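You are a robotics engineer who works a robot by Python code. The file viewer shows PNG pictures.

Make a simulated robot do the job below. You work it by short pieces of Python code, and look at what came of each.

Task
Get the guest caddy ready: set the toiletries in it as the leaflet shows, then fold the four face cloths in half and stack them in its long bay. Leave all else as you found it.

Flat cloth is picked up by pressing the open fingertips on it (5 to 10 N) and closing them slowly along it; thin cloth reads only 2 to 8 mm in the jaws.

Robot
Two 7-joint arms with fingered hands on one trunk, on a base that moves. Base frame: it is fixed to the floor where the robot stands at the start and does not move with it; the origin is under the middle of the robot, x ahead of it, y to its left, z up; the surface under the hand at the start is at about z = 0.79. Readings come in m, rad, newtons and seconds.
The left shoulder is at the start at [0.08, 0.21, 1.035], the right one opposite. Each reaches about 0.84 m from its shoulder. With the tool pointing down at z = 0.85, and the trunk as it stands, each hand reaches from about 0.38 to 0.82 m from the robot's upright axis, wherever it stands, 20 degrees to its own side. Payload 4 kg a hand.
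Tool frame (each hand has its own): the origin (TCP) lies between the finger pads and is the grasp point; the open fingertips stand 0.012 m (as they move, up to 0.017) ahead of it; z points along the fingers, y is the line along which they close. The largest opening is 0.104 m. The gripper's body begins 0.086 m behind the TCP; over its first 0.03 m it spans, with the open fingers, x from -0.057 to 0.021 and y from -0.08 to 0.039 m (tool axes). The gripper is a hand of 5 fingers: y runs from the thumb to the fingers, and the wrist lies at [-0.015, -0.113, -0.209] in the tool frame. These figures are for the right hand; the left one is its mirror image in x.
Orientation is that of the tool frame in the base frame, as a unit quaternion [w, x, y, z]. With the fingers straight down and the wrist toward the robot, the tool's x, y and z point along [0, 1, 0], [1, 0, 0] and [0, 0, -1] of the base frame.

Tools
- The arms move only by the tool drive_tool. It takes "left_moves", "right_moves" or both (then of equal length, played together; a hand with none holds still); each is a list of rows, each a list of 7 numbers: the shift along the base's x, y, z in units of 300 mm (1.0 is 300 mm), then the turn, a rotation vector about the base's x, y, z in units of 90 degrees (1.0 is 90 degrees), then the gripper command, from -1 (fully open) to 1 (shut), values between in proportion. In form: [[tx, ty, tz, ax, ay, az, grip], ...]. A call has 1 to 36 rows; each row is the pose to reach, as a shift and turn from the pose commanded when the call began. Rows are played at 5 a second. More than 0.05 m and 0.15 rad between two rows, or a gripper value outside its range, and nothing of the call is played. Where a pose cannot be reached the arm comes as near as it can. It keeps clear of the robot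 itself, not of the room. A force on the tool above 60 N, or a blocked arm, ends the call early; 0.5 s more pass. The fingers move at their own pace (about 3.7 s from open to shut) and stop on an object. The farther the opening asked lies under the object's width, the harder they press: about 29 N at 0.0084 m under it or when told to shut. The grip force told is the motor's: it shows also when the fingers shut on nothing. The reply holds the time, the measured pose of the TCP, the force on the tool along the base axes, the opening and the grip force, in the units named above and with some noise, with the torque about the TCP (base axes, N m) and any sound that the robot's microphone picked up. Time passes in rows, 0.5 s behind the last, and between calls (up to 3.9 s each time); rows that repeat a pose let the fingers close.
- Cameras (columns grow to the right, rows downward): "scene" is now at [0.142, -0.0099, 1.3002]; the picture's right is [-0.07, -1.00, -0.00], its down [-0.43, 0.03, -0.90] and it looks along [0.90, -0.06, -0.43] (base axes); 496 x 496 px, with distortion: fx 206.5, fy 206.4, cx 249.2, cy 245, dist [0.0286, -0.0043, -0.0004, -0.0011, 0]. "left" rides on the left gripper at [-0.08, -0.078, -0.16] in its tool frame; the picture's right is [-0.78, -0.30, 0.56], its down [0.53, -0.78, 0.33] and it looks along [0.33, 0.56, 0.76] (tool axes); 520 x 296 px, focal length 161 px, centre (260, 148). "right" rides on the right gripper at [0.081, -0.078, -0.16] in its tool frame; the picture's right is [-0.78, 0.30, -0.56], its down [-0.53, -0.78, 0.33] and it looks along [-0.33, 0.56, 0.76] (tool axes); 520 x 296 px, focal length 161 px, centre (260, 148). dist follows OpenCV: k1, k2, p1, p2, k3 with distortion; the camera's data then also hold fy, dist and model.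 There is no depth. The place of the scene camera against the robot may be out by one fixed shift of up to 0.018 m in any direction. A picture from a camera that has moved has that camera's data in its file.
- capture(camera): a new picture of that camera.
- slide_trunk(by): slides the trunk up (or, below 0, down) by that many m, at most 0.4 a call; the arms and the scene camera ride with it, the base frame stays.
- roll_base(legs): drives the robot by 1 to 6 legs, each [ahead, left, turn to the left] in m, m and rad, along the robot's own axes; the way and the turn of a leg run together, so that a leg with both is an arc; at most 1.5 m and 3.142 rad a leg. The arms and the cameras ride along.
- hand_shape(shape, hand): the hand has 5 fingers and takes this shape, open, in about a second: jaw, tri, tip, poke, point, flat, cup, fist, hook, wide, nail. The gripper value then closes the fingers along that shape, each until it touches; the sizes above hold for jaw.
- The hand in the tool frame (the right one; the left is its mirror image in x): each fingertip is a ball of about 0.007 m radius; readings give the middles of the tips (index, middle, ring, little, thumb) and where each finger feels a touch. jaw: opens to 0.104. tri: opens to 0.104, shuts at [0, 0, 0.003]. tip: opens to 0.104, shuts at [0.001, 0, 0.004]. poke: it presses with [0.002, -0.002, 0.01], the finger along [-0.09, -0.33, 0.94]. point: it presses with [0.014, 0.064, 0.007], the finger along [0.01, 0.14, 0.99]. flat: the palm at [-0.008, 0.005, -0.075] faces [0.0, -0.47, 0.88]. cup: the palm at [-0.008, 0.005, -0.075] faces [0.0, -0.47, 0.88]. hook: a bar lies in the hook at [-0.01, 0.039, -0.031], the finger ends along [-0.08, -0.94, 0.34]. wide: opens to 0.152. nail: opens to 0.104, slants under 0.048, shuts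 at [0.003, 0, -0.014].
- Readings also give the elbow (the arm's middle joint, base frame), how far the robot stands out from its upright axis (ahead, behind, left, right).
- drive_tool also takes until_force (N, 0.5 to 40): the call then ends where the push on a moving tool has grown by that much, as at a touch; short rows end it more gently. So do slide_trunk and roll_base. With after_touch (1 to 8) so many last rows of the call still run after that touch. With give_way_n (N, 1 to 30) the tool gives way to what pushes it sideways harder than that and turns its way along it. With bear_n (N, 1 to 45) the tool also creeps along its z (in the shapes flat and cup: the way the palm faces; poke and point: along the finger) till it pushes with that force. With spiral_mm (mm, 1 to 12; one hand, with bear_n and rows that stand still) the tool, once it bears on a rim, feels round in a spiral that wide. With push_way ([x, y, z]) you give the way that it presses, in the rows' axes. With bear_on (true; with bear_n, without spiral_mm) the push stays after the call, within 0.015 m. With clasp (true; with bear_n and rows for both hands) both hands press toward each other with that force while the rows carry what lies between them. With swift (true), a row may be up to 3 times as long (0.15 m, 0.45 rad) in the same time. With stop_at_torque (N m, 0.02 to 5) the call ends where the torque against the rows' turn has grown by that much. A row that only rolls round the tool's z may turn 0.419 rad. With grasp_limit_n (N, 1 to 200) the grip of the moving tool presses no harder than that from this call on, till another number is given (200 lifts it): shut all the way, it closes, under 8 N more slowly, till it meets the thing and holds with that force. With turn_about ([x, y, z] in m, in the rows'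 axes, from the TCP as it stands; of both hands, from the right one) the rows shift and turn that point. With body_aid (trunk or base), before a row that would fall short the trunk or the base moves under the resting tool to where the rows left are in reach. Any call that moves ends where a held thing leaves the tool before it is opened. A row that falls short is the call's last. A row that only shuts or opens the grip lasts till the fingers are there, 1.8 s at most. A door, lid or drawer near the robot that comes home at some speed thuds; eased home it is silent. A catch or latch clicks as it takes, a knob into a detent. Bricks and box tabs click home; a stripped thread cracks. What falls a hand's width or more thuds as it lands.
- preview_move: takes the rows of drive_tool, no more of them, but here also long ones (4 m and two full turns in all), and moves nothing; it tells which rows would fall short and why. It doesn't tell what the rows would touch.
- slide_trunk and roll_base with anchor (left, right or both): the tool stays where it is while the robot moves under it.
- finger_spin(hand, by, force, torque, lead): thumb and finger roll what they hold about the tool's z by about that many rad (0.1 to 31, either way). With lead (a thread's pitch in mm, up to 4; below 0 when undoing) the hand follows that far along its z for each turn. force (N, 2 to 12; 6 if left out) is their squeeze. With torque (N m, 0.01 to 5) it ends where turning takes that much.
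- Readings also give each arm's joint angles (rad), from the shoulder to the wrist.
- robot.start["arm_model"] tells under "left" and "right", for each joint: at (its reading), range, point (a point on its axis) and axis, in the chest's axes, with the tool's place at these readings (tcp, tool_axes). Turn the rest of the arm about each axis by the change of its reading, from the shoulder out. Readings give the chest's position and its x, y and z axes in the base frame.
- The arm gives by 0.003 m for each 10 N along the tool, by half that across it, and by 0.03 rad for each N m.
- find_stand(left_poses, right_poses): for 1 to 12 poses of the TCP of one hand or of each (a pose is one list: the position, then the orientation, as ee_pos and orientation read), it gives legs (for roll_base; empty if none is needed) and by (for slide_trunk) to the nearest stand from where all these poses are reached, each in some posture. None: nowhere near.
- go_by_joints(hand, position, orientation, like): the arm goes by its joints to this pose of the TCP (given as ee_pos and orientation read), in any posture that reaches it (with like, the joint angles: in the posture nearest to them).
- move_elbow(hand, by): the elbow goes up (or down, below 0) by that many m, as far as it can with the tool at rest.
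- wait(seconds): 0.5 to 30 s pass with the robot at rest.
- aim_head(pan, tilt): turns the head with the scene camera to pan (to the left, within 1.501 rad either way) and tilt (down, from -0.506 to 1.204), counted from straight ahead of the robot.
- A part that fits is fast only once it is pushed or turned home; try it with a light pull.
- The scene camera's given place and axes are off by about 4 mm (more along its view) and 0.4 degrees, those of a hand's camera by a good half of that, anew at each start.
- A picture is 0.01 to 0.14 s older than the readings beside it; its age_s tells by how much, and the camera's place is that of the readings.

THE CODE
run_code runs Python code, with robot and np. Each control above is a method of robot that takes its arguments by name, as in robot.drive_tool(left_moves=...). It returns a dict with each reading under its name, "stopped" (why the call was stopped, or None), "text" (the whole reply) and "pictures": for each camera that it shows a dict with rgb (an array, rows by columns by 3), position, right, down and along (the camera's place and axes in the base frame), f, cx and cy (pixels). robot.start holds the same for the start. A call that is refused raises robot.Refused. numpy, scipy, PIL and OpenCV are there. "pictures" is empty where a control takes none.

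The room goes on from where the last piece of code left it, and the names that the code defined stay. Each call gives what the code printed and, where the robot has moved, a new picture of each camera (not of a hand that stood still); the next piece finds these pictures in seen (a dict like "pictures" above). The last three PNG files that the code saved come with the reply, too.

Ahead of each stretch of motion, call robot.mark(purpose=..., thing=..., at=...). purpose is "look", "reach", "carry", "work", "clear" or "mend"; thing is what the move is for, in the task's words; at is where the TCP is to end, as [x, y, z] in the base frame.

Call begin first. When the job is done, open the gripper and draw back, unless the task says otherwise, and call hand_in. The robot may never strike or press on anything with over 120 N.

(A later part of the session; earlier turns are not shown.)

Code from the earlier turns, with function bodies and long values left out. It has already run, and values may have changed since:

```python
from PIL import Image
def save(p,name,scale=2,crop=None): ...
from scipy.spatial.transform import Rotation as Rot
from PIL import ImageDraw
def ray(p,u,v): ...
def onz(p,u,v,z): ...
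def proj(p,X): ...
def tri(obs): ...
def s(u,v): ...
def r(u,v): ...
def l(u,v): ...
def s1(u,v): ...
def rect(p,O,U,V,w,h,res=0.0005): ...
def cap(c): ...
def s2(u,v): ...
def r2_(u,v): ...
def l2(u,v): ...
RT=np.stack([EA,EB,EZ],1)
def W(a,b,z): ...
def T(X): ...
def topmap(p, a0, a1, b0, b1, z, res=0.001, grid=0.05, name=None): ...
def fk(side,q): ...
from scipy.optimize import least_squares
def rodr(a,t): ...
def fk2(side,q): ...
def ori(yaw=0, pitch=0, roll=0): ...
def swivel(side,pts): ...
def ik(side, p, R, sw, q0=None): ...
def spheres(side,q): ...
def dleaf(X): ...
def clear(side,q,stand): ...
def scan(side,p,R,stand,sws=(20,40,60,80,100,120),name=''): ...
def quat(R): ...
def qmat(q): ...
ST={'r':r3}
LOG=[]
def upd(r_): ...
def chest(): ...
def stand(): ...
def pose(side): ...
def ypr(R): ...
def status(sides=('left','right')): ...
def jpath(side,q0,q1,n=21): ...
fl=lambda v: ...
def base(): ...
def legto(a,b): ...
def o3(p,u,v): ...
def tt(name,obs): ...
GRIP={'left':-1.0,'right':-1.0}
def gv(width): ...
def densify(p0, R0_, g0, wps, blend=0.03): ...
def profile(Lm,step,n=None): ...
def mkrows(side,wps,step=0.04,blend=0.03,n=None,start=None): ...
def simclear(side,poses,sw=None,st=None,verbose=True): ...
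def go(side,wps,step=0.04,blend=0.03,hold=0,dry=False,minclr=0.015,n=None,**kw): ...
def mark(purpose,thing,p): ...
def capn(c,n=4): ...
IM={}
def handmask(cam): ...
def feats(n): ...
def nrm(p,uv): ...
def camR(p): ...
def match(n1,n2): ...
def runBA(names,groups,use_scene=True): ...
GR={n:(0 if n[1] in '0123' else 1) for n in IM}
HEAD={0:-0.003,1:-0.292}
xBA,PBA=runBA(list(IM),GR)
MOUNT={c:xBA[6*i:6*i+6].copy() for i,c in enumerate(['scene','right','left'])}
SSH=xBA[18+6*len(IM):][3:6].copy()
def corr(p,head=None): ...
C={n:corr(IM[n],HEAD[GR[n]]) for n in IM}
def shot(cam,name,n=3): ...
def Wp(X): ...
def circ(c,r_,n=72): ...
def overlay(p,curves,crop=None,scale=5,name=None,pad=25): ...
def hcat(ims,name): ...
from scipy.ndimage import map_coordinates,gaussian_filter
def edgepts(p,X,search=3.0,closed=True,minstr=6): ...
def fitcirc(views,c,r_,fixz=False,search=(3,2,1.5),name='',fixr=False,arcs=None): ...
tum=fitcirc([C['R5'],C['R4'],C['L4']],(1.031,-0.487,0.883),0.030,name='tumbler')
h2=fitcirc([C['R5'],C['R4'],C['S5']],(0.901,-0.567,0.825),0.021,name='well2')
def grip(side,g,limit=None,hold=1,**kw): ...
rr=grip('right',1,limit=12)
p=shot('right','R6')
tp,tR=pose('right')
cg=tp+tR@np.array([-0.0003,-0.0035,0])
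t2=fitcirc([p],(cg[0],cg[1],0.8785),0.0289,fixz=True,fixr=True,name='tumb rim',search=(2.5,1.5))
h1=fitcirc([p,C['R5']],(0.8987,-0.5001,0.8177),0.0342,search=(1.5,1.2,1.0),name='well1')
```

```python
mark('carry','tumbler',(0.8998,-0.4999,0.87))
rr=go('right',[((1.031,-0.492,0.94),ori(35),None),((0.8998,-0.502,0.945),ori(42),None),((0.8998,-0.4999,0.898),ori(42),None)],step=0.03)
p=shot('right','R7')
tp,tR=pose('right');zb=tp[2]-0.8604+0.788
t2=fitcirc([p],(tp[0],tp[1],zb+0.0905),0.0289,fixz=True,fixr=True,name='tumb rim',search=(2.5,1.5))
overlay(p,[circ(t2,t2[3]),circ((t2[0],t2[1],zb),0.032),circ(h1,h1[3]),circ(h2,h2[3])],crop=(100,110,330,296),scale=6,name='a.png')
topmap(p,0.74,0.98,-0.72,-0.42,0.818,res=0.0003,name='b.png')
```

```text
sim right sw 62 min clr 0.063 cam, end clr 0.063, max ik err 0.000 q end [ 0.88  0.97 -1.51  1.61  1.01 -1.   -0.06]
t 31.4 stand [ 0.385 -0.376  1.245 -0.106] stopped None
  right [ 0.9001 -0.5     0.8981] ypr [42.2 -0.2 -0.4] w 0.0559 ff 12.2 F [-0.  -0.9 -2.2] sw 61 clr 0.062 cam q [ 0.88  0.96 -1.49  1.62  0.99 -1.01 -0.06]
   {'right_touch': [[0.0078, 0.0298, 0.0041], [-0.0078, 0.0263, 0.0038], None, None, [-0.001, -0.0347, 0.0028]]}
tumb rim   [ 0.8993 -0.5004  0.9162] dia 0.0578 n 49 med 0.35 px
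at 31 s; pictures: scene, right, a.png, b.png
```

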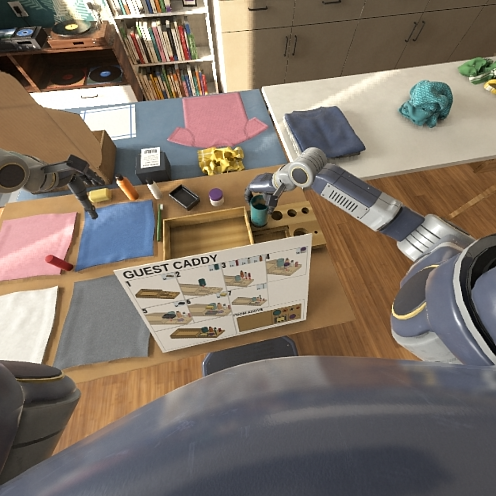

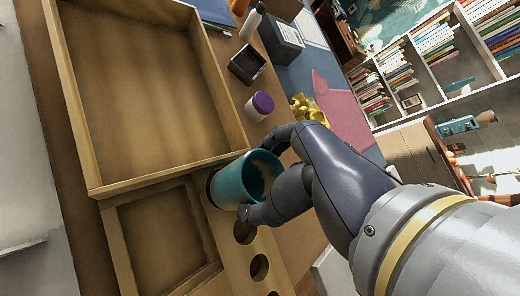

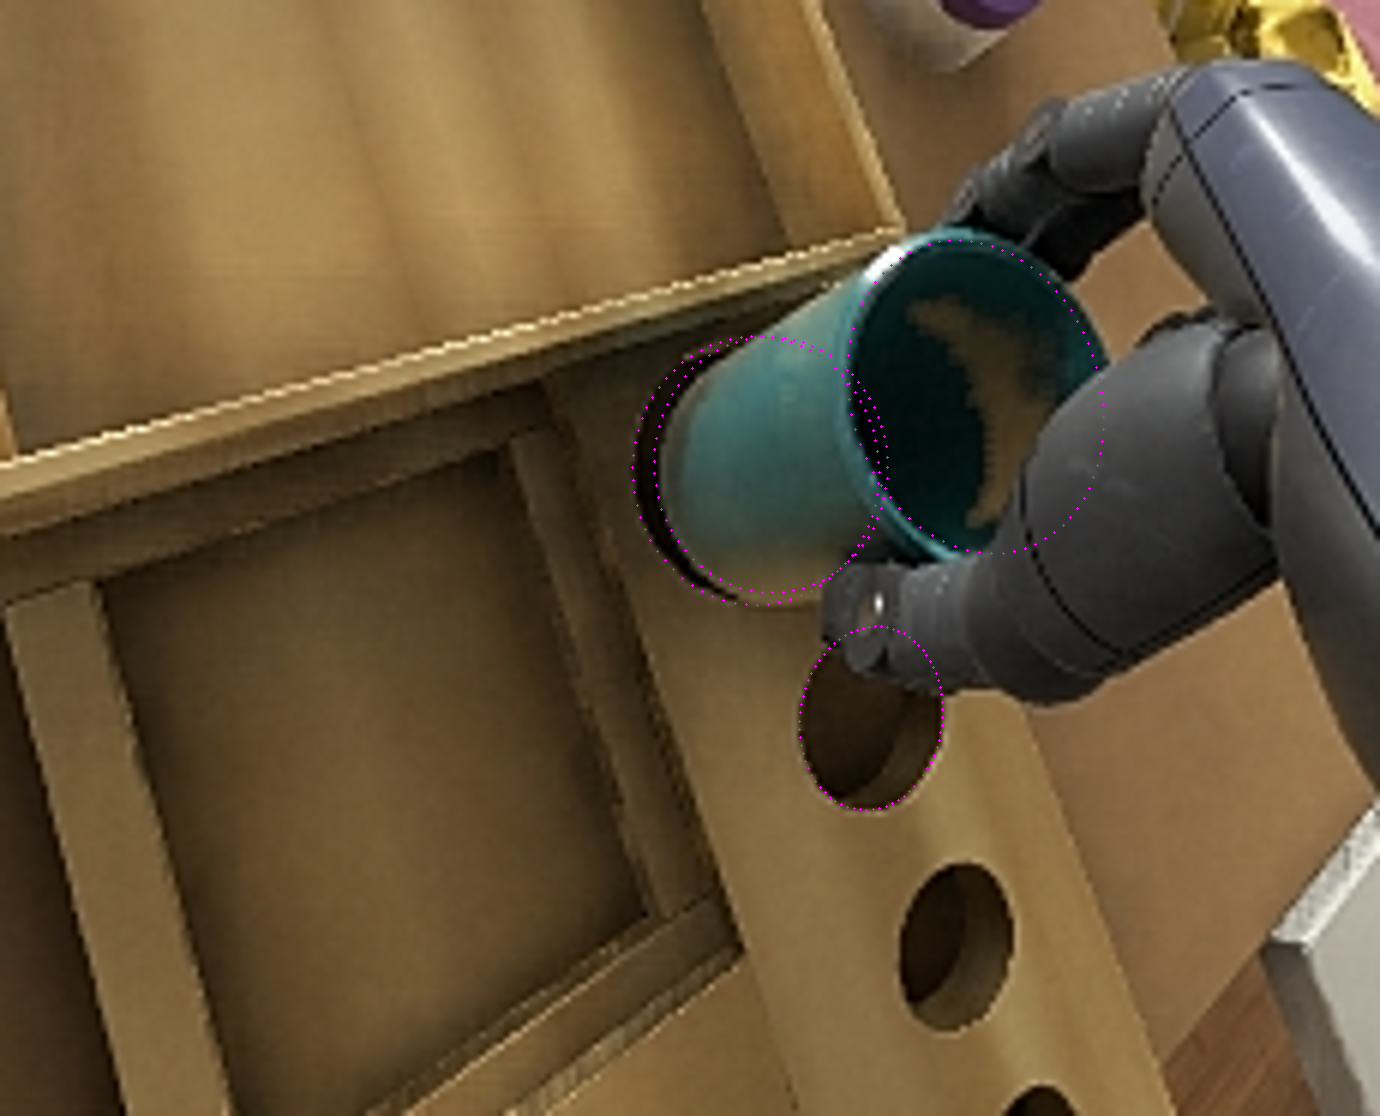

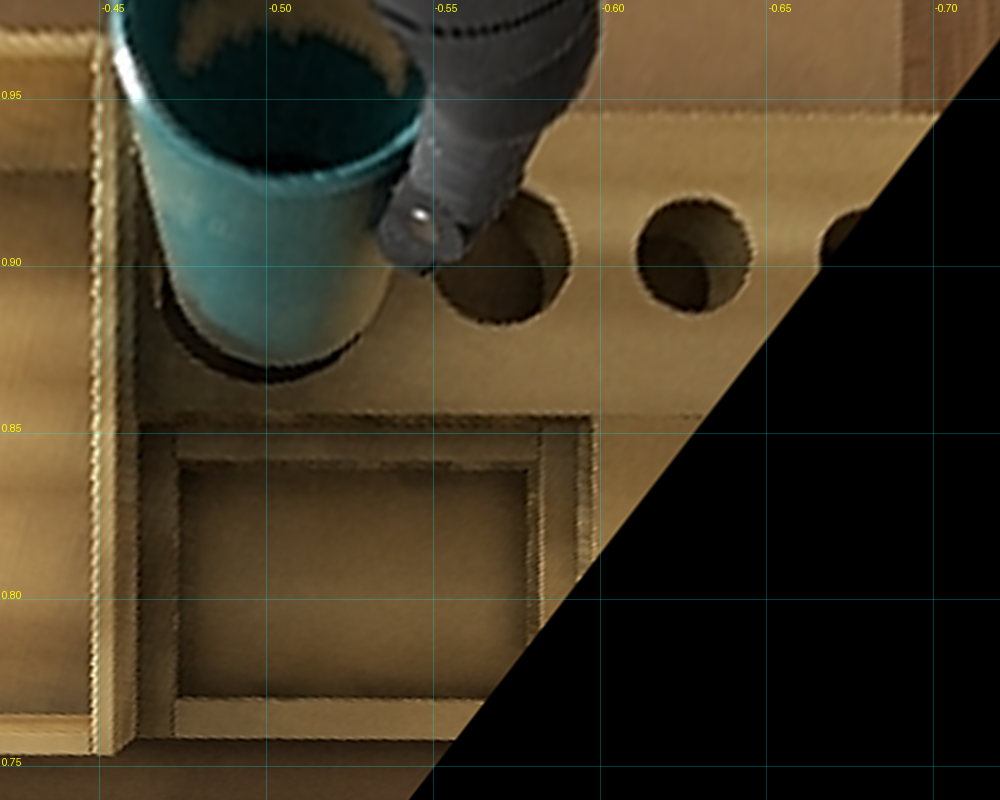

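```python
fb=fitcirc([p],(t2[0],t2[1]-0.001,zb),0.032,fixz=True,search=(1.5,1.2,1.0),arcs=[(100,255)],name='foot')
fb=fitcirc([p],(t2[0],t2[1]-0.001,zb),0.032,fixz=True,fixr=True,search=(1.5,1.2,1.0),arcs=[(100,255)],name='foot')
hh=fitcirc([p],h1[:3],h1[3],fixz=True,fixr=True,search=(1.0,1.0),arcs=[(100,215)],name='well')
h2=fitcirc([p,C['R5'],C['R4']],h2[:3],h2[3],name='well2',search=(1.5,1.2))
h3=fitcirc([p,C['R4'],C['S5']],(0.903,-0.628,0.818),0.0172,name='well3',search=(2,1.5))
overlay(p,[circ(fb,fb[3],36),circ(hh,hh[3],36)],crop=(195,150,260,220),scale=14,name='a.png')
```

```text
foot       [ 0.9    -0.5033  0.8257] dia 0.0649 n 32 med 0.05 px
foot       [ 0.8995 -0.5033  0.8257] dia 0.0640 n 32 med 0.10 px
well       [ 0.8995 -0.4999  0.8176] dia 0.0686 n 24 med 0.10 px
well2      [ 0.9035 -0.57    0.8178] dia 0.0421 n 179 med 0.11 px
well3      [ 0.9027 -0.6274  0.819 ] dia 0.0342 n 216 med 0.11 px
at 31 s; pictures: a.png
```

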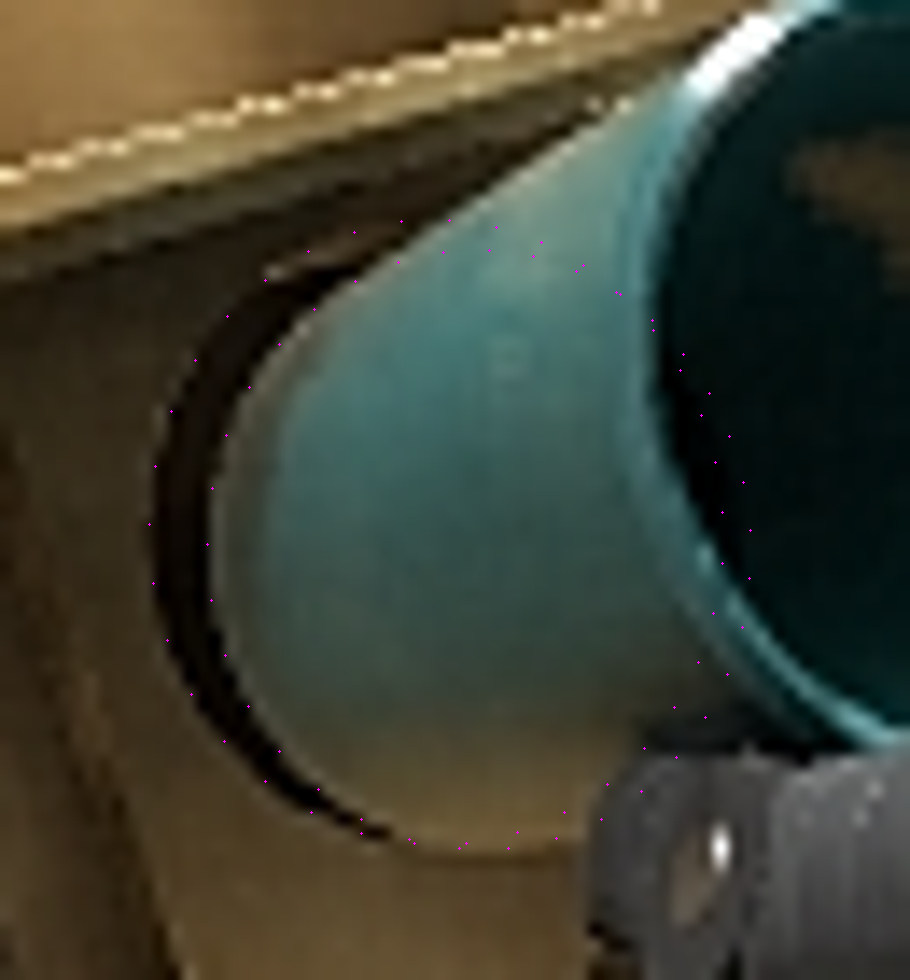

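```python
tp,tR=pose('right');Rn=Rot.from_rotvec([np.radians(1.8),0,0]).as_matrix()@tR
tg=tp+np.array([-0.0002,0.0008,0])
rr=go('right',[(tg+[0,0,-0.002],Rn,None),((tg[0],tg[1],0.860),Rn,None)],step=0.005,blend=0.0,until_force=6)
print(rr['stopped'],rr.get('sound'))
```

```text
sim right sw 61 min clr 0.062 cam, end clr 0.063, max ik err 0.000 q end [ 0.9   0.9  -1.56  1.53  1.   -0.9  -0.14]
t 34.3 stand [ 0.385 -0.376  1.244 -0.106] stopped stopped in row 12 (right hand): the force on the tool changed by as much as was asked; the commanded pose now lies on the row's line, as far along as the tool got
  right [ 0.9001 -0.4985  0.8681] ypr [42.2  0.9  1. ] w 0.0559 ff 12.1 F [-0.1 -1.5 -1.1] sw 59 clr 0.061 fore q [ 0.9   0.89 -1.52  1.56  0.98 -0.94 -0.13]
   {'right_touch': [[0.0065, 0.0289, 0.0043], [-0.0079, 0.0268, 0.0039], None, None, [-0.0005, -0.0356, 0.0029]]}
stopped in row 12 (right hand): the force on the tool changed by as much as was asked; the commanded pose now lies on the row's line, as far along as the tool got None
at 34 s; pictures: scene, right
```

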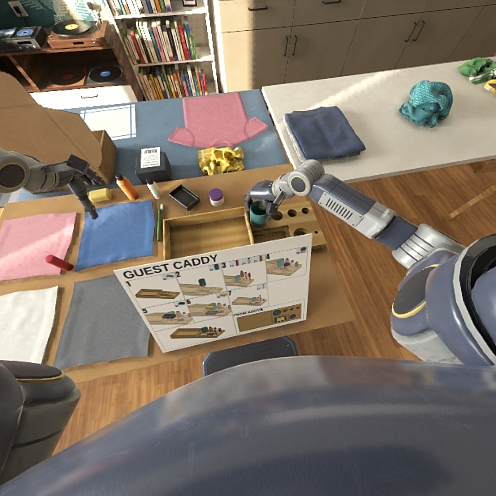

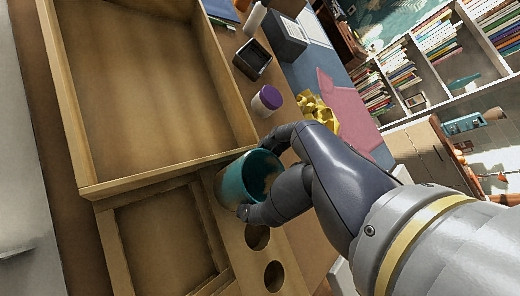

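```python
jar=fitcirc([C['R5'],C['R6'],C['L5'],C['L4']],(1.036,-0.364,0.835),0.025,name='jar top',search=(2,1.5,1))
hcat([overlay(C[k],[circ(jar,jar[3],36),circ((jar[0],jar[1],0.788),jar[3],36)],scale=8,pad=8) for k in ('R5','R6','L5')],'a.png')
def tc(name,obs):
    X,e=tri(obs);print('%-14s'%name,T(X),np.round(np.array(e)*1000,1));return T(X)
def q4(n,u,v,x0=0,y0=0,s_=4): return (C[n],x0+u/s_-.5,y0+v/s_-.5)
tc('bayFL',[q4('R5',321,113),q4('L5',698,628,190)])
tc('bayFR',[q4('R5',651,799),q4('R4',356,438,s_=3),q4('R6',658,470,60,110,6)])
tc('bayNL',[q4('L4',1323,812,s_=3),q4('L2',1305,258,s_=3)])
tc('lfTR',[q4('R4',147,771,s_=3),q4('R2',893,727,s_=3),q4('S4',893,778,s_=3)])
tc('lfTL',[q4('S4',431,869,s_=3),q4('R2',639,463,s_=3),q4('L2',1372,189,s_=3),q4('R0',893,244,s_=3)])
st=stand()
for yw in (20,30,45):
  for pt in (0,8):
    scan('right',(jar[0],jar[1],0.829),ori(yw,pt),st,name='jar %d %d'%(yw,pt))
for yw in (20,45,70): scan('right',(0.805,-0.632,0.837),ori(yw),st,name='jar place')
```

```text
jar top    [ 1.0392 -0.3626  0.8344] dia 0.0514 n 279 med 0.21 px
bayFL          [ 0.9487 -0.1684  0.8474] [0.6 0.6]
bayFR          [ 0.9492 -0.4574  0.8364] [0.9 0.3 1.2]
bayNL          [ 0.7606 -0.1686  0.8582] [0.7 0.7]
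lfTR           [ 0.6869 -0.5634  1.0515] [0.2 1.5 1.5]
lfTL           [ 0.6878 -0.1437  1.051 ] [2.  1.6 1.5 2.7]
jar 20 0     r 20:-54u 40:-46e 60:-14e 80:+23e 100:+59e 120:+93e q4=0.74
jar 20 8     r 20:-42e 40:-27e 60:+5e 80:+33e 100:+65e 120:+97e q4=0.88
jar 30 0     r 20:-54u 40:-42e 60:-10e 80:+26e 100:+61e 120:+93e q4=0.71
jar 30 8     r 20:-45e 40:-21e 60:+11e 80:+39e 100:+70e 120:+99e q4=0.84
jar 45 0     r 20:-57e 40:-43e 60:-9e 80:+25e 100:+57e 120:+86e q4=0.59
jar 45 8     r 20:-53e 40:-22e 60:+9e 80:+39e 100:+68e 120:+95e q4=0.72
jar place    r 20:-- 40:+8c 60:+8c 80:+8c 100:+8c 120:+8c q4=1.85
jar place    r 20:+42c 40:+42c 60:+42c 80:+42c 100:+42c 120:+42c q4=1.70
jar place    r 20:+90e 40:+93c 60:+93c 80:+93c 100:+93c 120:+93c q4=1.52
at 34 s; pictures: a.png
```

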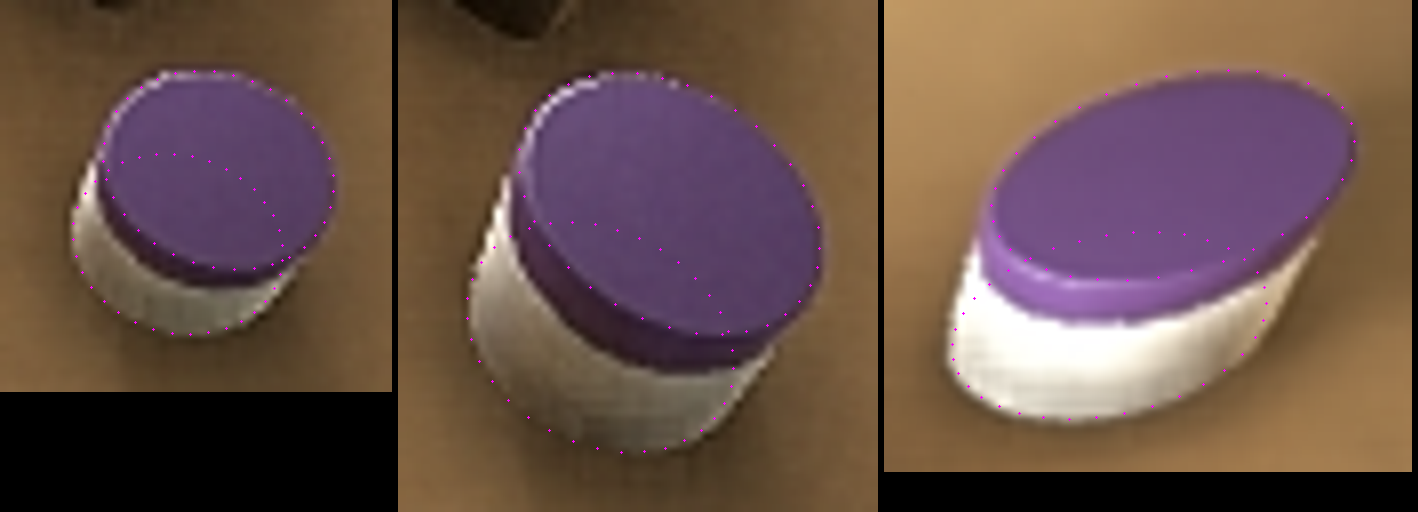

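```python
def setsw(side,sw):
    q=np.array(ST['r'][side+'_joint angles']);p_,R_,pts,_=fk2(side,q)
    q2,e,es=ik(side,p_,R_,sw,q);dz=fk2(side,q2)[2][3][2]-pts[3][2]
    rr=upd(robot.move_elbow(hand=side,by=float(dz)));status((side,));return rr
tp,tR=pose('right')
mark('clear','tumbler',(tp[0]+0.02,tp[1]+0.01,0.94))
grip('right',gv(0.076),hold=0)
rr=go('right',[((tp[0],tp[1],0.915),tR,gv(0.078)),((tp[0]+0.02,tp[1]+0.01,0.94),ori(40),gv(0.08))],step=0.03)
mark('reach','jar',(1.0385,-0.363,0.829))
setsw('right',108)
rr=go('right',[((1.036,-0.366,0.92),ori(30),gv(0.08)),((1.0385,-0.363,0.88),ori(30),gv(0.078))],step=0.035)
p=shot('right','R8')
j2=fitcirc([p],jar[:3],jar[3],fixz=True,name='jar top',search=(2,1.5,1))
```

```text
t 36.4 stand [ 0.385 -0.376  1.245 -0.106] stopped None
  right [ 0.9001 -0.4991  0.8671] ypr [42.2  1.   1. ] w 0.0764 ff 0.0 F [-0.4 -1.6 -1.2] sw 59 clr 0.062 fore q [ 0.9   0.88 -1.52  1.56  0.98 -0.94 -0.13]
   {'right_touch': [[0.0065, 0.0289, 0.0043], [-0.0079, 0.0268, 0.0039], None, None, [-0.0005, -0.0356, 0.0029]]}
  sim right sw 59 min clr 0.063 cam, end clr 0.086, max ik err 0.000 q end [ 0.77  1.01 -1.36  1.59  1.   -1.11  0.  ]
t 38.0 stand [ 0.385 -0.376  1.245 -0.106] stopped None
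  right [ 0.9203 -0.4877  0.9409] ypr [39.9  0.1 -0.2] w 0.0803 ff 0.0 F [-0.7 -1.1 -3.4] sw 61 clr 0.088 fore q [ 0.78  1.04 -1.39  1.6   1.01 -1.09  0.03]
   {'right_touch': [[0.0065, 0.0289, 0.0043], [-0.0079, 0.0268, 0.0039], None, None, [-0.0005, -0.0356, 0.0029]]}
t 39.5 stand [ 0.385 -0.376  1.242 -0.106] stopped None
  right [ 0.9202 -0.4879  0.9405] ypr [40.   0.1 -0.2] w 0.0803 ff 0.0 F [-0.  -0.3 -0.8] sw 108 clr 0.094 cam q [ 0.72  1.62 -1.96  1.6   1.41 -0.55  0.31]
   {'right_touch': [[0.0065, 0.0289, 0.0043], [-0.0079, 0.0268, 0.0039], None, None, [-0.0005, -0.0356, 0.0029]]}
  sim right sw 108 min clr 0.102 cam, end clr 0.109, max ik err 0.000 q end [ 0.1   1.43 -1.98  0.85  1.49 -0.55  0.38]
t 42.0 stand [ 0.386 -0.375  1.245 -0.106] stopped None
  right [ 1.0381 -0.3628  0.8795] ypr [30. -0.  0.] w 0.0785 ff 0.0 F [-0.2 -0.5 -0.3] sw 103 clr 0.102 elbow q [ 0.12  1.39 -1.9   0.86  1.39 -0.59  0.4 ]
   {'right_touch': [[0.0065, 0.0289, 0.0043], [-0.0079, 0.0268, 0.0039], None, None, [-0.0005, -0.0356, 0.0029]]}
jar top    [ 1.0389 -0.3621  0.8344] dia 0.0521 n 70 med 0.18 px
at 42 s; pictures: scene, right
```

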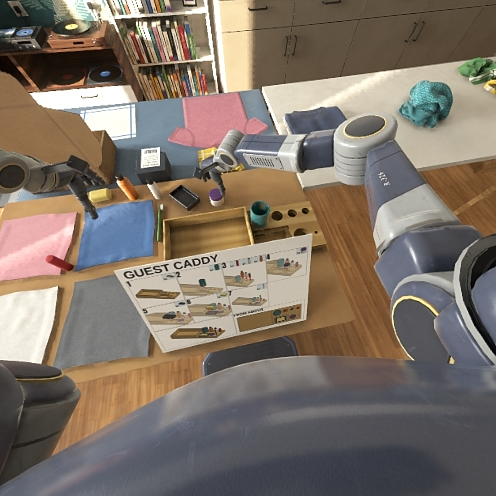

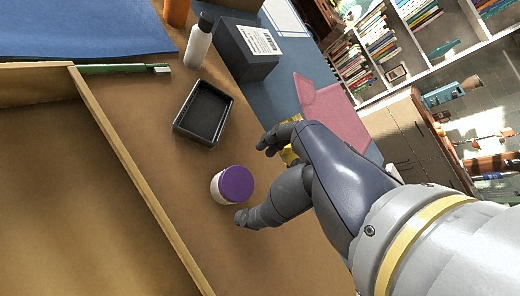

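```python
def upd(r_):
    if 'left_ee_pos' in r_ or 'right_ee_pos' in r_:
        d={k:v for k,v in r_.items() if k!='pictures'};ST['r']=d;LOG.append(d)
    return r_
rr=go('right',[((1.0385,-0.3625,0.831),ori(30),gv(0.07))],step=0.02)
rr=grip('right',1,limit=12)
p=shot('right','R9')
j3=fitcirc([p],jar[:3],jar[3],fixz=True,name='jar top',search=(2,1.5,1))
jb=fitcirc([p],(jar[0],jar[1],0.789),jar[3],fixz=True,name='jar foot',search=(2,1.5,1),arcs=[(100,250)])
overlay(p,[circ(j3,j3[3],36),circ(jb,jb[3],36)],scale=10,name='a.png')
JAR0=pose('right')
```

```text
sim right sw 103 min clr 0.068 elbow, end clr 0.068, max ik err 0.000 q end [ 0.06  1.29 -1.92  0.72  1.43 -0.5   0.32]
t 43.2 stand [ 0.386 -0.375  1.244 -0.106] stopped None
  right [ 1.0388 -0.3637  0.8305] ypr [30.  -0.  -0.2] w 0.0694 ff 0.1 F [ 0.9 -1.1 -1.1] sw 103 clr 0.070 elbow q [ 0.06  1.3  -1.92  0.74  1.41 -0.51  0.34]
t 45.3 stand [ 0.386 -0.375  1.244 -0.106] stopped None
  right [ 1.0387 -0.3632  0.831 ] ypr [30. -0.  0.] w 0.0437 ff 11.8 F [ 1.  -0.9 -0.9] sw 103 clr 0.071 elbow q [ 0.06  1.3  -1.92  0.74  1.41 -0.51  0.34]
   {'right_touch': [[0.0088, 0.0232, 0.0052], [-0.007, 0.0244, 0.0037], None, None, [-0.0002, -0.0272, 0.0038]]}
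jar top    [ 1.0388 -0.363   0.8344] dia 0.0509 n 71 med 0.19 px
jar foot   [ 1.0389 -0.363   0.789 ] dia 0.0527 n 31 med 0.10 px
at 45 s; pictures: scene, right, a.png
```

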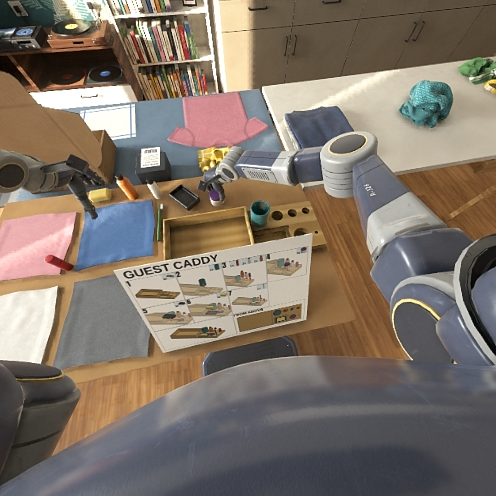

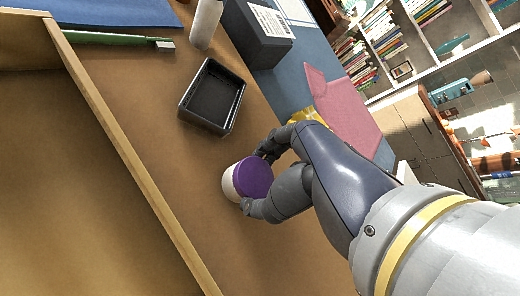

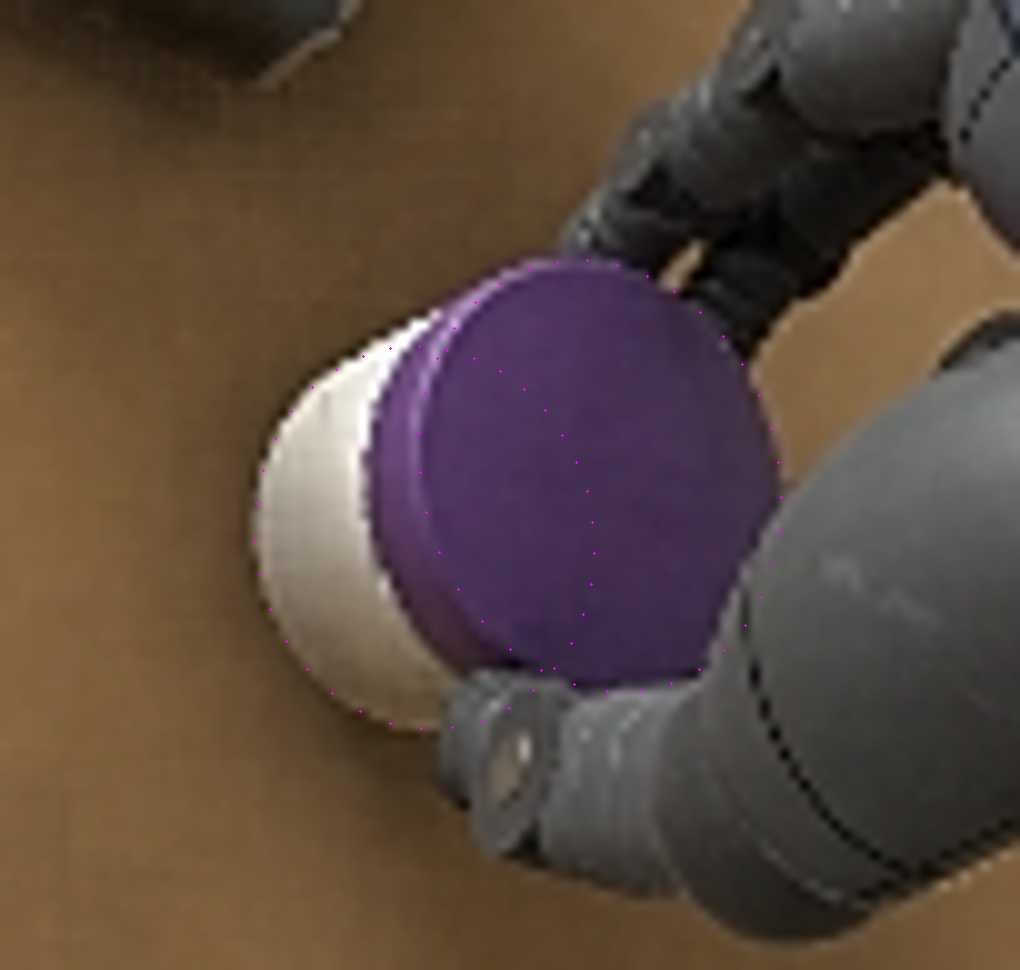

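```python
mark('carry','jar',(0.87,-0.88,0.97))
rr=go('right',[((1.035,-0.37,0.96),ori(30),None),((0.98,-0.6,0.98),ori(20),None),((0.87,-0.88,0.97),ori(5),None)],step=0.04,blend=0.04)
p=shot('right','R10');save(p,'a.png',4,(0,0,330,296))
# bottles, from the left pictures
def cyl(c,r_,z0,z1): return [circ((c[0],c[1],z0),r_,36),circ((c[0],c[1],z1),r_,36)]
red=tc('red top',[q4('L5',162,1105,190),q4('L4',804,788,s_=3),q4('R0',592,36,s_=3),q4('L0',903,115,s_=3)])
wh=tc('white top',[q4('L5',439,403,190),q4('R5',722,41),q4('L4',953,388,s_=3),q4('R4',133,129,s_=3)])
og=tc('orange top',[q4('L5',273,468,190),q4('L4',854,423,s_=3),q4('R4',20,25,s_=3)])
st=stand()
for yw in (0,20,40): scan('left',(0.855,0.158,0.855),ori(yw),st,name='red pick %d'%yw)
for yw in (-35,-50,-65): scan('left',(0.902,-0.678,0.868),ori(yw),st,name='red place')
for yw in (-35,-50,-65): scan('left',(0.902,-0.627,0.868),ori(yw),st,name='wh place')
for yw in (-20,-35,-50,-65): scan('left',(0.902,-0.57,0.885),ori(yw),st,name='or place')
for yw in (-20,0,20): scan('left',(1.105,-0.137,0.86),ori(yw),st,name='wh pick')
for yw in (0,15): scan('left',(1.123,-0.042,0.877),ori(yw),st,name='or pick')
```

```text
sim right sw 103 min clr 0.079 elbow, end clr 0.240, max ik err 0.000 q end [ 1.49  1.59 -1.84  1.36  1.87 -0.69 -0.35]
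t 50.2 stand [ 0.385 -0.377  1.247 -0.106] stopped None
  right [ 0.8695 -0.8799  0.9698] ypr [ 5.3 -0.2 -0.1] w 0.0434 ff 12.0 F [-0.2 -0.1 -1. ] sw 99 clr 0.240 cam q [ 1.5   1.56 -1.79  1.38  1.79 -0.73 -0.32]
   {'right_touch': [[0.0075, 0.0245, 0.005], [-0.0069, 0.0241, 0.0035], None, None, [-0.0004, -0.0276, 0.004]]}
red top        [0.8567 0.1577 0.8673] [0.6 2.2 2.1 1.9]
white top      [ 1.1079 -0.1352  0.8823] [0.4 1.8 0.9 0.9]
orange top     [ 1.1267 -0.0397  0.9003] [0.7 2.1 1.5]
red pick 0   l 20:+95e 40:+160e 60:+199c 80:+199c 100:+199c 120:+199c q4=1.19
red pick 20  l 20:+85e 40:+155e 60:+193c 80:+193c 100:+193c 120:+193c q4=1.32
red pick 40  l 20:+76e 40:+147e 60:+179w 80:+178w 100:+179w 120:+181w q4=1.39
red place    l 20:-7f 40:+2e 60:+1e 80:+15e 100:+37e 120:+56f q4=0.31
red place    l 20:-4f 40:-4e 60:-1e 80:+15e 100:+37e 120:+61e q4=0.31
red place    l 20:+16e 40:+10e 60:+11e 80:+19e 100:+32e 120:+48e q4=0.13
wh place     l 20:-44f 40:-34u 60:-29e 80:+11e 100:+54e 120:+63w q4=0.70
wh place     l 20:-41e 40:-38e 60:-27e 80:+14e 100:+56e 120:+81c q4=0.68
wh place     l 20:-37e 40:-39e 60:-20e 80:+16e 100:+54e 120:+76c q4=0.59
or place     l 20:-46f 40:-48u 60:-35e 80:+20e 100:+50w 120:+51w q4=0.98
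or place     l 20:-47e 40:-53u 60:-34e 80:+22e 100:+66w 120:+67w q4=1.01
or place     l 20:-51e 40:-55u 60:-31e 80:+23e 100:+65c 120:+65c q4=0.98
or place     l 20:-54e 40:-55e 60:-25e 80:+25e 100:+72c 120:+72c q4=0.89
wh pick      l 20:-30e 40:-4e 60:+27e 80:+57e 100:+85e 120:+108e q4=0.46
wh pick      l 20:-51e 40:-14e 60:+23e 80:+58e 100:+90e 120:+117e q4=0.62
wh pick      l 20:-53e 40:-30e 60:+9e 80:+45e 100:+79e 120:+108e q4=0.62
or pick      l 20:+5e 40:+22e 60:+45e 80:+69e 100:+92e 120:+111e q4=0.32
or pick      l 20:-10e 40:+11e 60:+39e 80:+67e 100:+92e 120:+114e q4=0.40
at 50 s; pictures: scene, right, a.png
```

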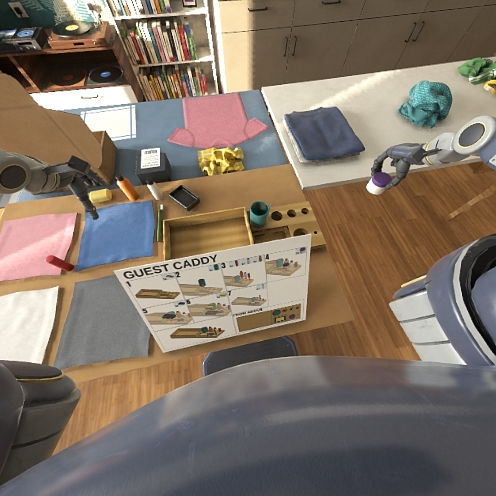

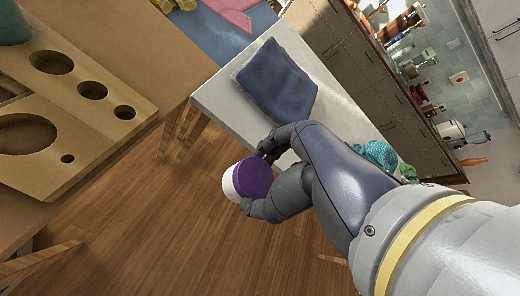

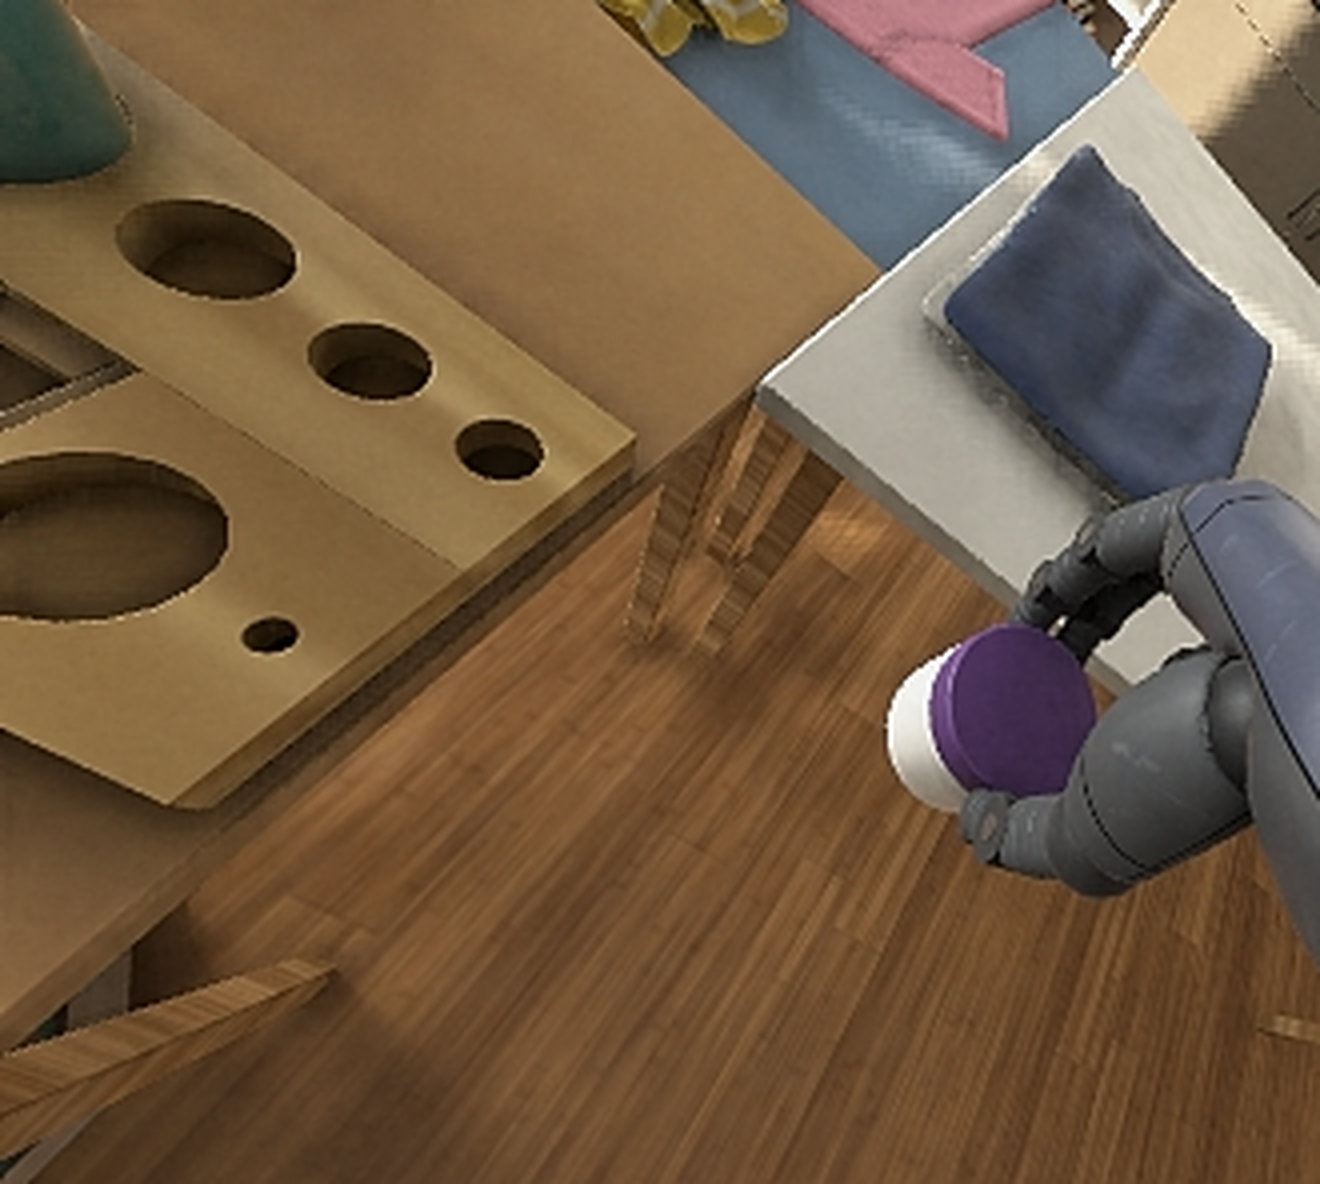

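```python
p=C['R10']
h2=fitcirc([p,C['R7'],C['R5'],C['R4']],h2[:3],h2[3],name='well2',search=(2,1.2))
h3=fitcirc([p,C['R7'],C['R4']],h3[:3],h3[3],name='well3',search=(2,1.2))
h4=fitcirc([p,C['R4'],C['S5']],(0.903,-0.678,0.818),0.014,name='well4',search=(2.5,1.5))
h5=fitcirc([p,C['R4'],C['S5']],(0.807,-0.633,0.818),0.028,name='well5',search=(2.5,1.5))
h6=fitcirc([p,C['R4']],(0.806,-0.684,0.818),0.007,name='well6',search=(2.5,1.5),fixz=True)
for h in (h2,h3,h4,h5,h6): fitcirc([p],(h[0],h[1],0.818),h[3],fixz=True,search=(2,1.2),name='R10 only')
for st in [(0.385,-0.376,1.245,-12),(0.385,-0.376,1.245,-20)]:
    print(st)
    scan('left',(0.855,0.158,0.855),ori(20),st,name='red pick')
    scan('left',(0.902,-0.678,0.868),ori(-50),st,name='red place')
    scan('left',(0.902,-0.627,0.868),ori(-50),st,name='wh place')
    scan('left',(0.902,-0.57,0.885),ori(-40),st,name='or place')
    scan('left',(1.108,-0.135,0.86),ori(0),st,name='wh pick')
    scan('left',(1.127,-0.04,0.877),ori(10),st,name='or pick')
    scan('left',(1.145,0.09,0.803),ori(0,10),st,name='soap pick')
    scan('right',(0.806,-0.633,0.84),ori(60),st,name='jar place')
```

```text
well2      [ 0.9034 -0.5703  0.817 ] dia 0.0424 n 251 med 0.13 px
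well3      [ 0.9031 -0.6283  0.8172] dia 0.0344 n 216 med 0.20 px
well4      [ 0.9028 -0.6801  0.8164] dia 0.0282 n 216 med 0.15 px
well5      [ 0.8057 -0.6339  0.8171] dia 0.0566 n 162 med 0.17 px
well6      [ 0.8051 -0.6872  0.818 ] dia 0.0121 n 144 med 0.11 px
R10 only   [ 0.9028 -0.5712  0.818 ] dia 0.0425 n 72 med 0.08 px
R10 only   [ 0.9024 -0.629   0.818 ] dia 0.0345 n 72 med 0.08 px
R10 only   [ 0.9022 -0.6809  0.818 ] dia 0.0283 n 72 med 0.08 px
R10 only   [ 0.8055 -0.6343  0.818 ] dia 0.0567 n 48 med 0.10 px
R10 only   [ 0.8051 -0.6874  0.818 ] dia 0.0123 n 72 med 0.09 px
(0.385, -0.376, 1.245, -12)
red pick     l 20:+56e 40:+128e 60:-- 80:-- 100:+193c 120:+193c q4=1.38
red place    l 20:-54u 40:-48e 60:-9e 80:+33e 100:+74e 120:+87w q4=0.73
wh place     l 20:-55e 40:-34e 60:-5e 80:+42e 100:+81c 120:+81c q4=0.98
or place     l 20:-57e 40:-31u 60:-4e 80:+49e 100:+67c 120:+67c q4=1.25
wh pick      l 20:-31e 40:-1e 60:+39e 80:+79e 100:+113u 120:+133u q4=0.89
or pick      l 20:-13e 40:+18e 60:+55e 80:+91e 100:+119u 120:+135u q4=0.70
soap pick    l 20:-- 40:-- 60:-- 80:-- 100:-- 120:-- 
jar place    r 20:+73c 40:+73c 60:+73c 80:+73c 100:+73c 120:+73c q4=1.46
(0.385, -0.376, 1.245, -20)
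red pick     l 20:+35e 40:-- 60:-- 80:-- 100:-- 120:-- q4=1.38
red place    l 20:-48e 40:-20e 60:+14e 80:+58e 100:+87w 120:+87w q4=0.94
wh place     l 20:-42e 40:-35u 60:+13u 80:+63u 100:+81c 120:+81c q4=1.16
or place     l 20:-43e 40:-45u 60:+10u 80:+67c 100:+67c 120:+67c q4=1.39
wh pick      l 20:-33u 40:+0e 60:+41e 80:+81u 100:+111u 120:+135u q4=1.03
or pick      l 20:-19u 40:+17e 60:+56e 80:+93u 100:+117u 120:+137u q4=0.84
soap pick    l 20:-- 40:-- 60:-- 80:-- 100:-- 120:-- 
jar place    r 20:+73c 40:+73c 60:+73c 80:+73c 100:+73c 120:+73c q4=1.34
at 50 s; pictures: none, as the robot has not moved
```

```python
mark('reach','red bottle',(0.8565,0.1577,0.856))
rr=upd(robot.hand_shape(shape='tri',hand='left'))
rr=go('left',[((0.865,0.14,0.95),ori(10),gv(0.075)),((0.8565,0.1577,0.905),ori(10),gv(0.06))],step=0.035)
p=shot('left','L11')
rd=fitcirc([p,C['L5'],C['L4']],(0.8565,0.1577,0.868),0.0115,name='red top',search=(2,1.5,1))
rb=fitcirc([p],(0.8565,0.1577,0.789),0.012,name='red foot',search=(2,1.5,1),fixz=True,fixr=True,arcs=[(140,320)])
overlay(p,[circ(rd,rd[3],24),circ(rb,rb[3],24)],scale=10,name='a.png')
```

```text
sim left sw 98 min clr 0.156 cam, end clr 0.192, max ik err 0.000 q end [ 1.53  1.42 -1.88  1.35  1.45 -0.6   0.06]
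t 54.2 stand [ 0.384 -0.377  1.244 -0.106] stopped None
  left [0.856  0.1582 0.9055] ypr [ 9.9 -0.2 -0.1] w 0.0572 ff 0.0 F [-0.8 -1.8  0.2] sw 95 clr 0.194 cam q [ 1.54  1.4  -1.83  1.35  1.44 -0.64  0.03]
   {'right_touch': [[0.0079, 0.0237, 0.0052], [-0.0071, 0.0239, 0.0038], None, None, [-0.0004, -0.0274, 0.0037]]}
red top    [0.8574 0.157  0.867 ] dia 0.0226 n 206 med 0.19 px
red foot   [0.8575 0.1569 0.789 ] dia 0.0240 n 37 med 0.18 px
at 54 s; pictures: scene, left, a.png
```

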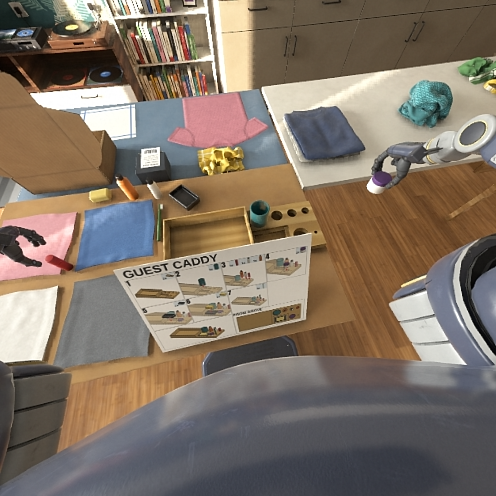

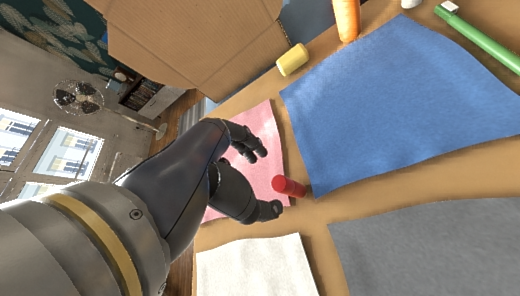

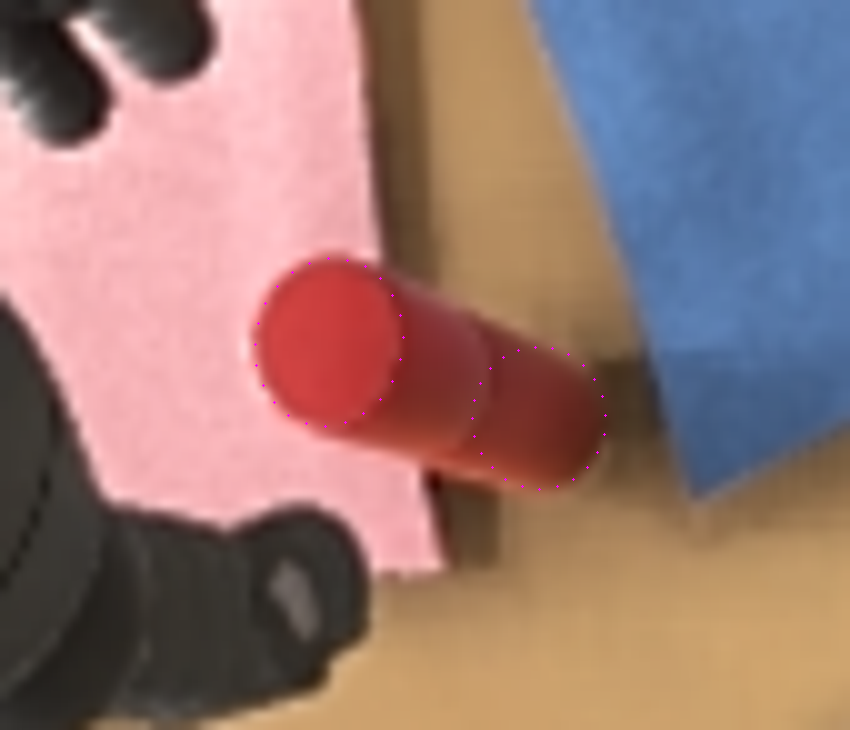

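```python
rr=go('left',[((0.857,0.157,0.856),ori(10),gv(0.042))],step=0.02)
rr=grip('left',1,limit=8)
print(rr['left_fingertips'])
p=shot('left','L12')
rd=fitcirc([p],(0.8574,0.157,0.867),0.0113,name='red top',search=(2,1.5,1),fixz=True)
rb=fitcirc([p],(0.8574,0.157,0.789),0.012,name='red foot',search=(2,1.5,1),fixz=True,fixr=True,arcs=[(140,320)])
overlay(p,[circ(rd,rd[3],24),circ(rb,rb[3],24)],scale=10,name='a.png')
RED0=pose('left')
```

```text
sim left sw 95 min clr 0.192 cam, end clr 0.193, max ik err 0.000 q end [ 1.51  1.31 -1.89  1.27  1.38 -0.55  0.03]
t 55.4 stand [ 0.384 -0.377  1.245 -0.106] stopped None
  left [0.8567 0.1563 0.856 ] ypr [10.3  0.4  0.1] w 0.0395 ff 0.1 F [-2.  -0.6  0. ] sw 96 clr 0.192 cam q [ 1.52  1.31 -1.9   1.28  1.37 -0.54  0.04]
   {'right_touch': [[0.0075, 0.0232, 0.0044], [-0.0058, 0.0235, 0.004], None, None, [-0.0009, -0.027, 0.0035]]}
t 57.3 stand [ 0.384 -0.377  1.245 -0.106] stopped None
  left [0.8567 0.1568 0.8562] ypr [10.2  0.2  0.1] w 0.0166 ff 5.6 F [-2.1 -0.6 -0.3] sw 96 clr 0.192 cam q [ 1.52  1.31 -1.89  1.28  1.37 -0.54  0.03]
   {'left_touch': [[-0.0062, 0.0081, 0.0037], [0.0074, 0.0097, 0.0041], None, None, [-0.0003, -0.0141, 0.0028]], 'right_touch': [[0.0079, 0.0248, 0.0052], [-0.0062, 0.0243, 0.0044], None, None, [-0.0006, -0.0277, 0.0038]]}
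[[-0.0088, 0.012, 0.0042], [0.0093, 0.0152, 0.0042], [0.0238, -0.0068, -0.0609], [0.0359, -0.0079, -0.0674], [0.0002, -0.0187, 0.0032]]
red top    [0.857  0.1576 0.867 ] dia 0.0230 n 68 med 0.25 px
red foot   [0.8565 0.157  0.789 ] dia 0.0240 n 36 med 0.10 px
at 57 s; pictures: scene, left, a.png
```

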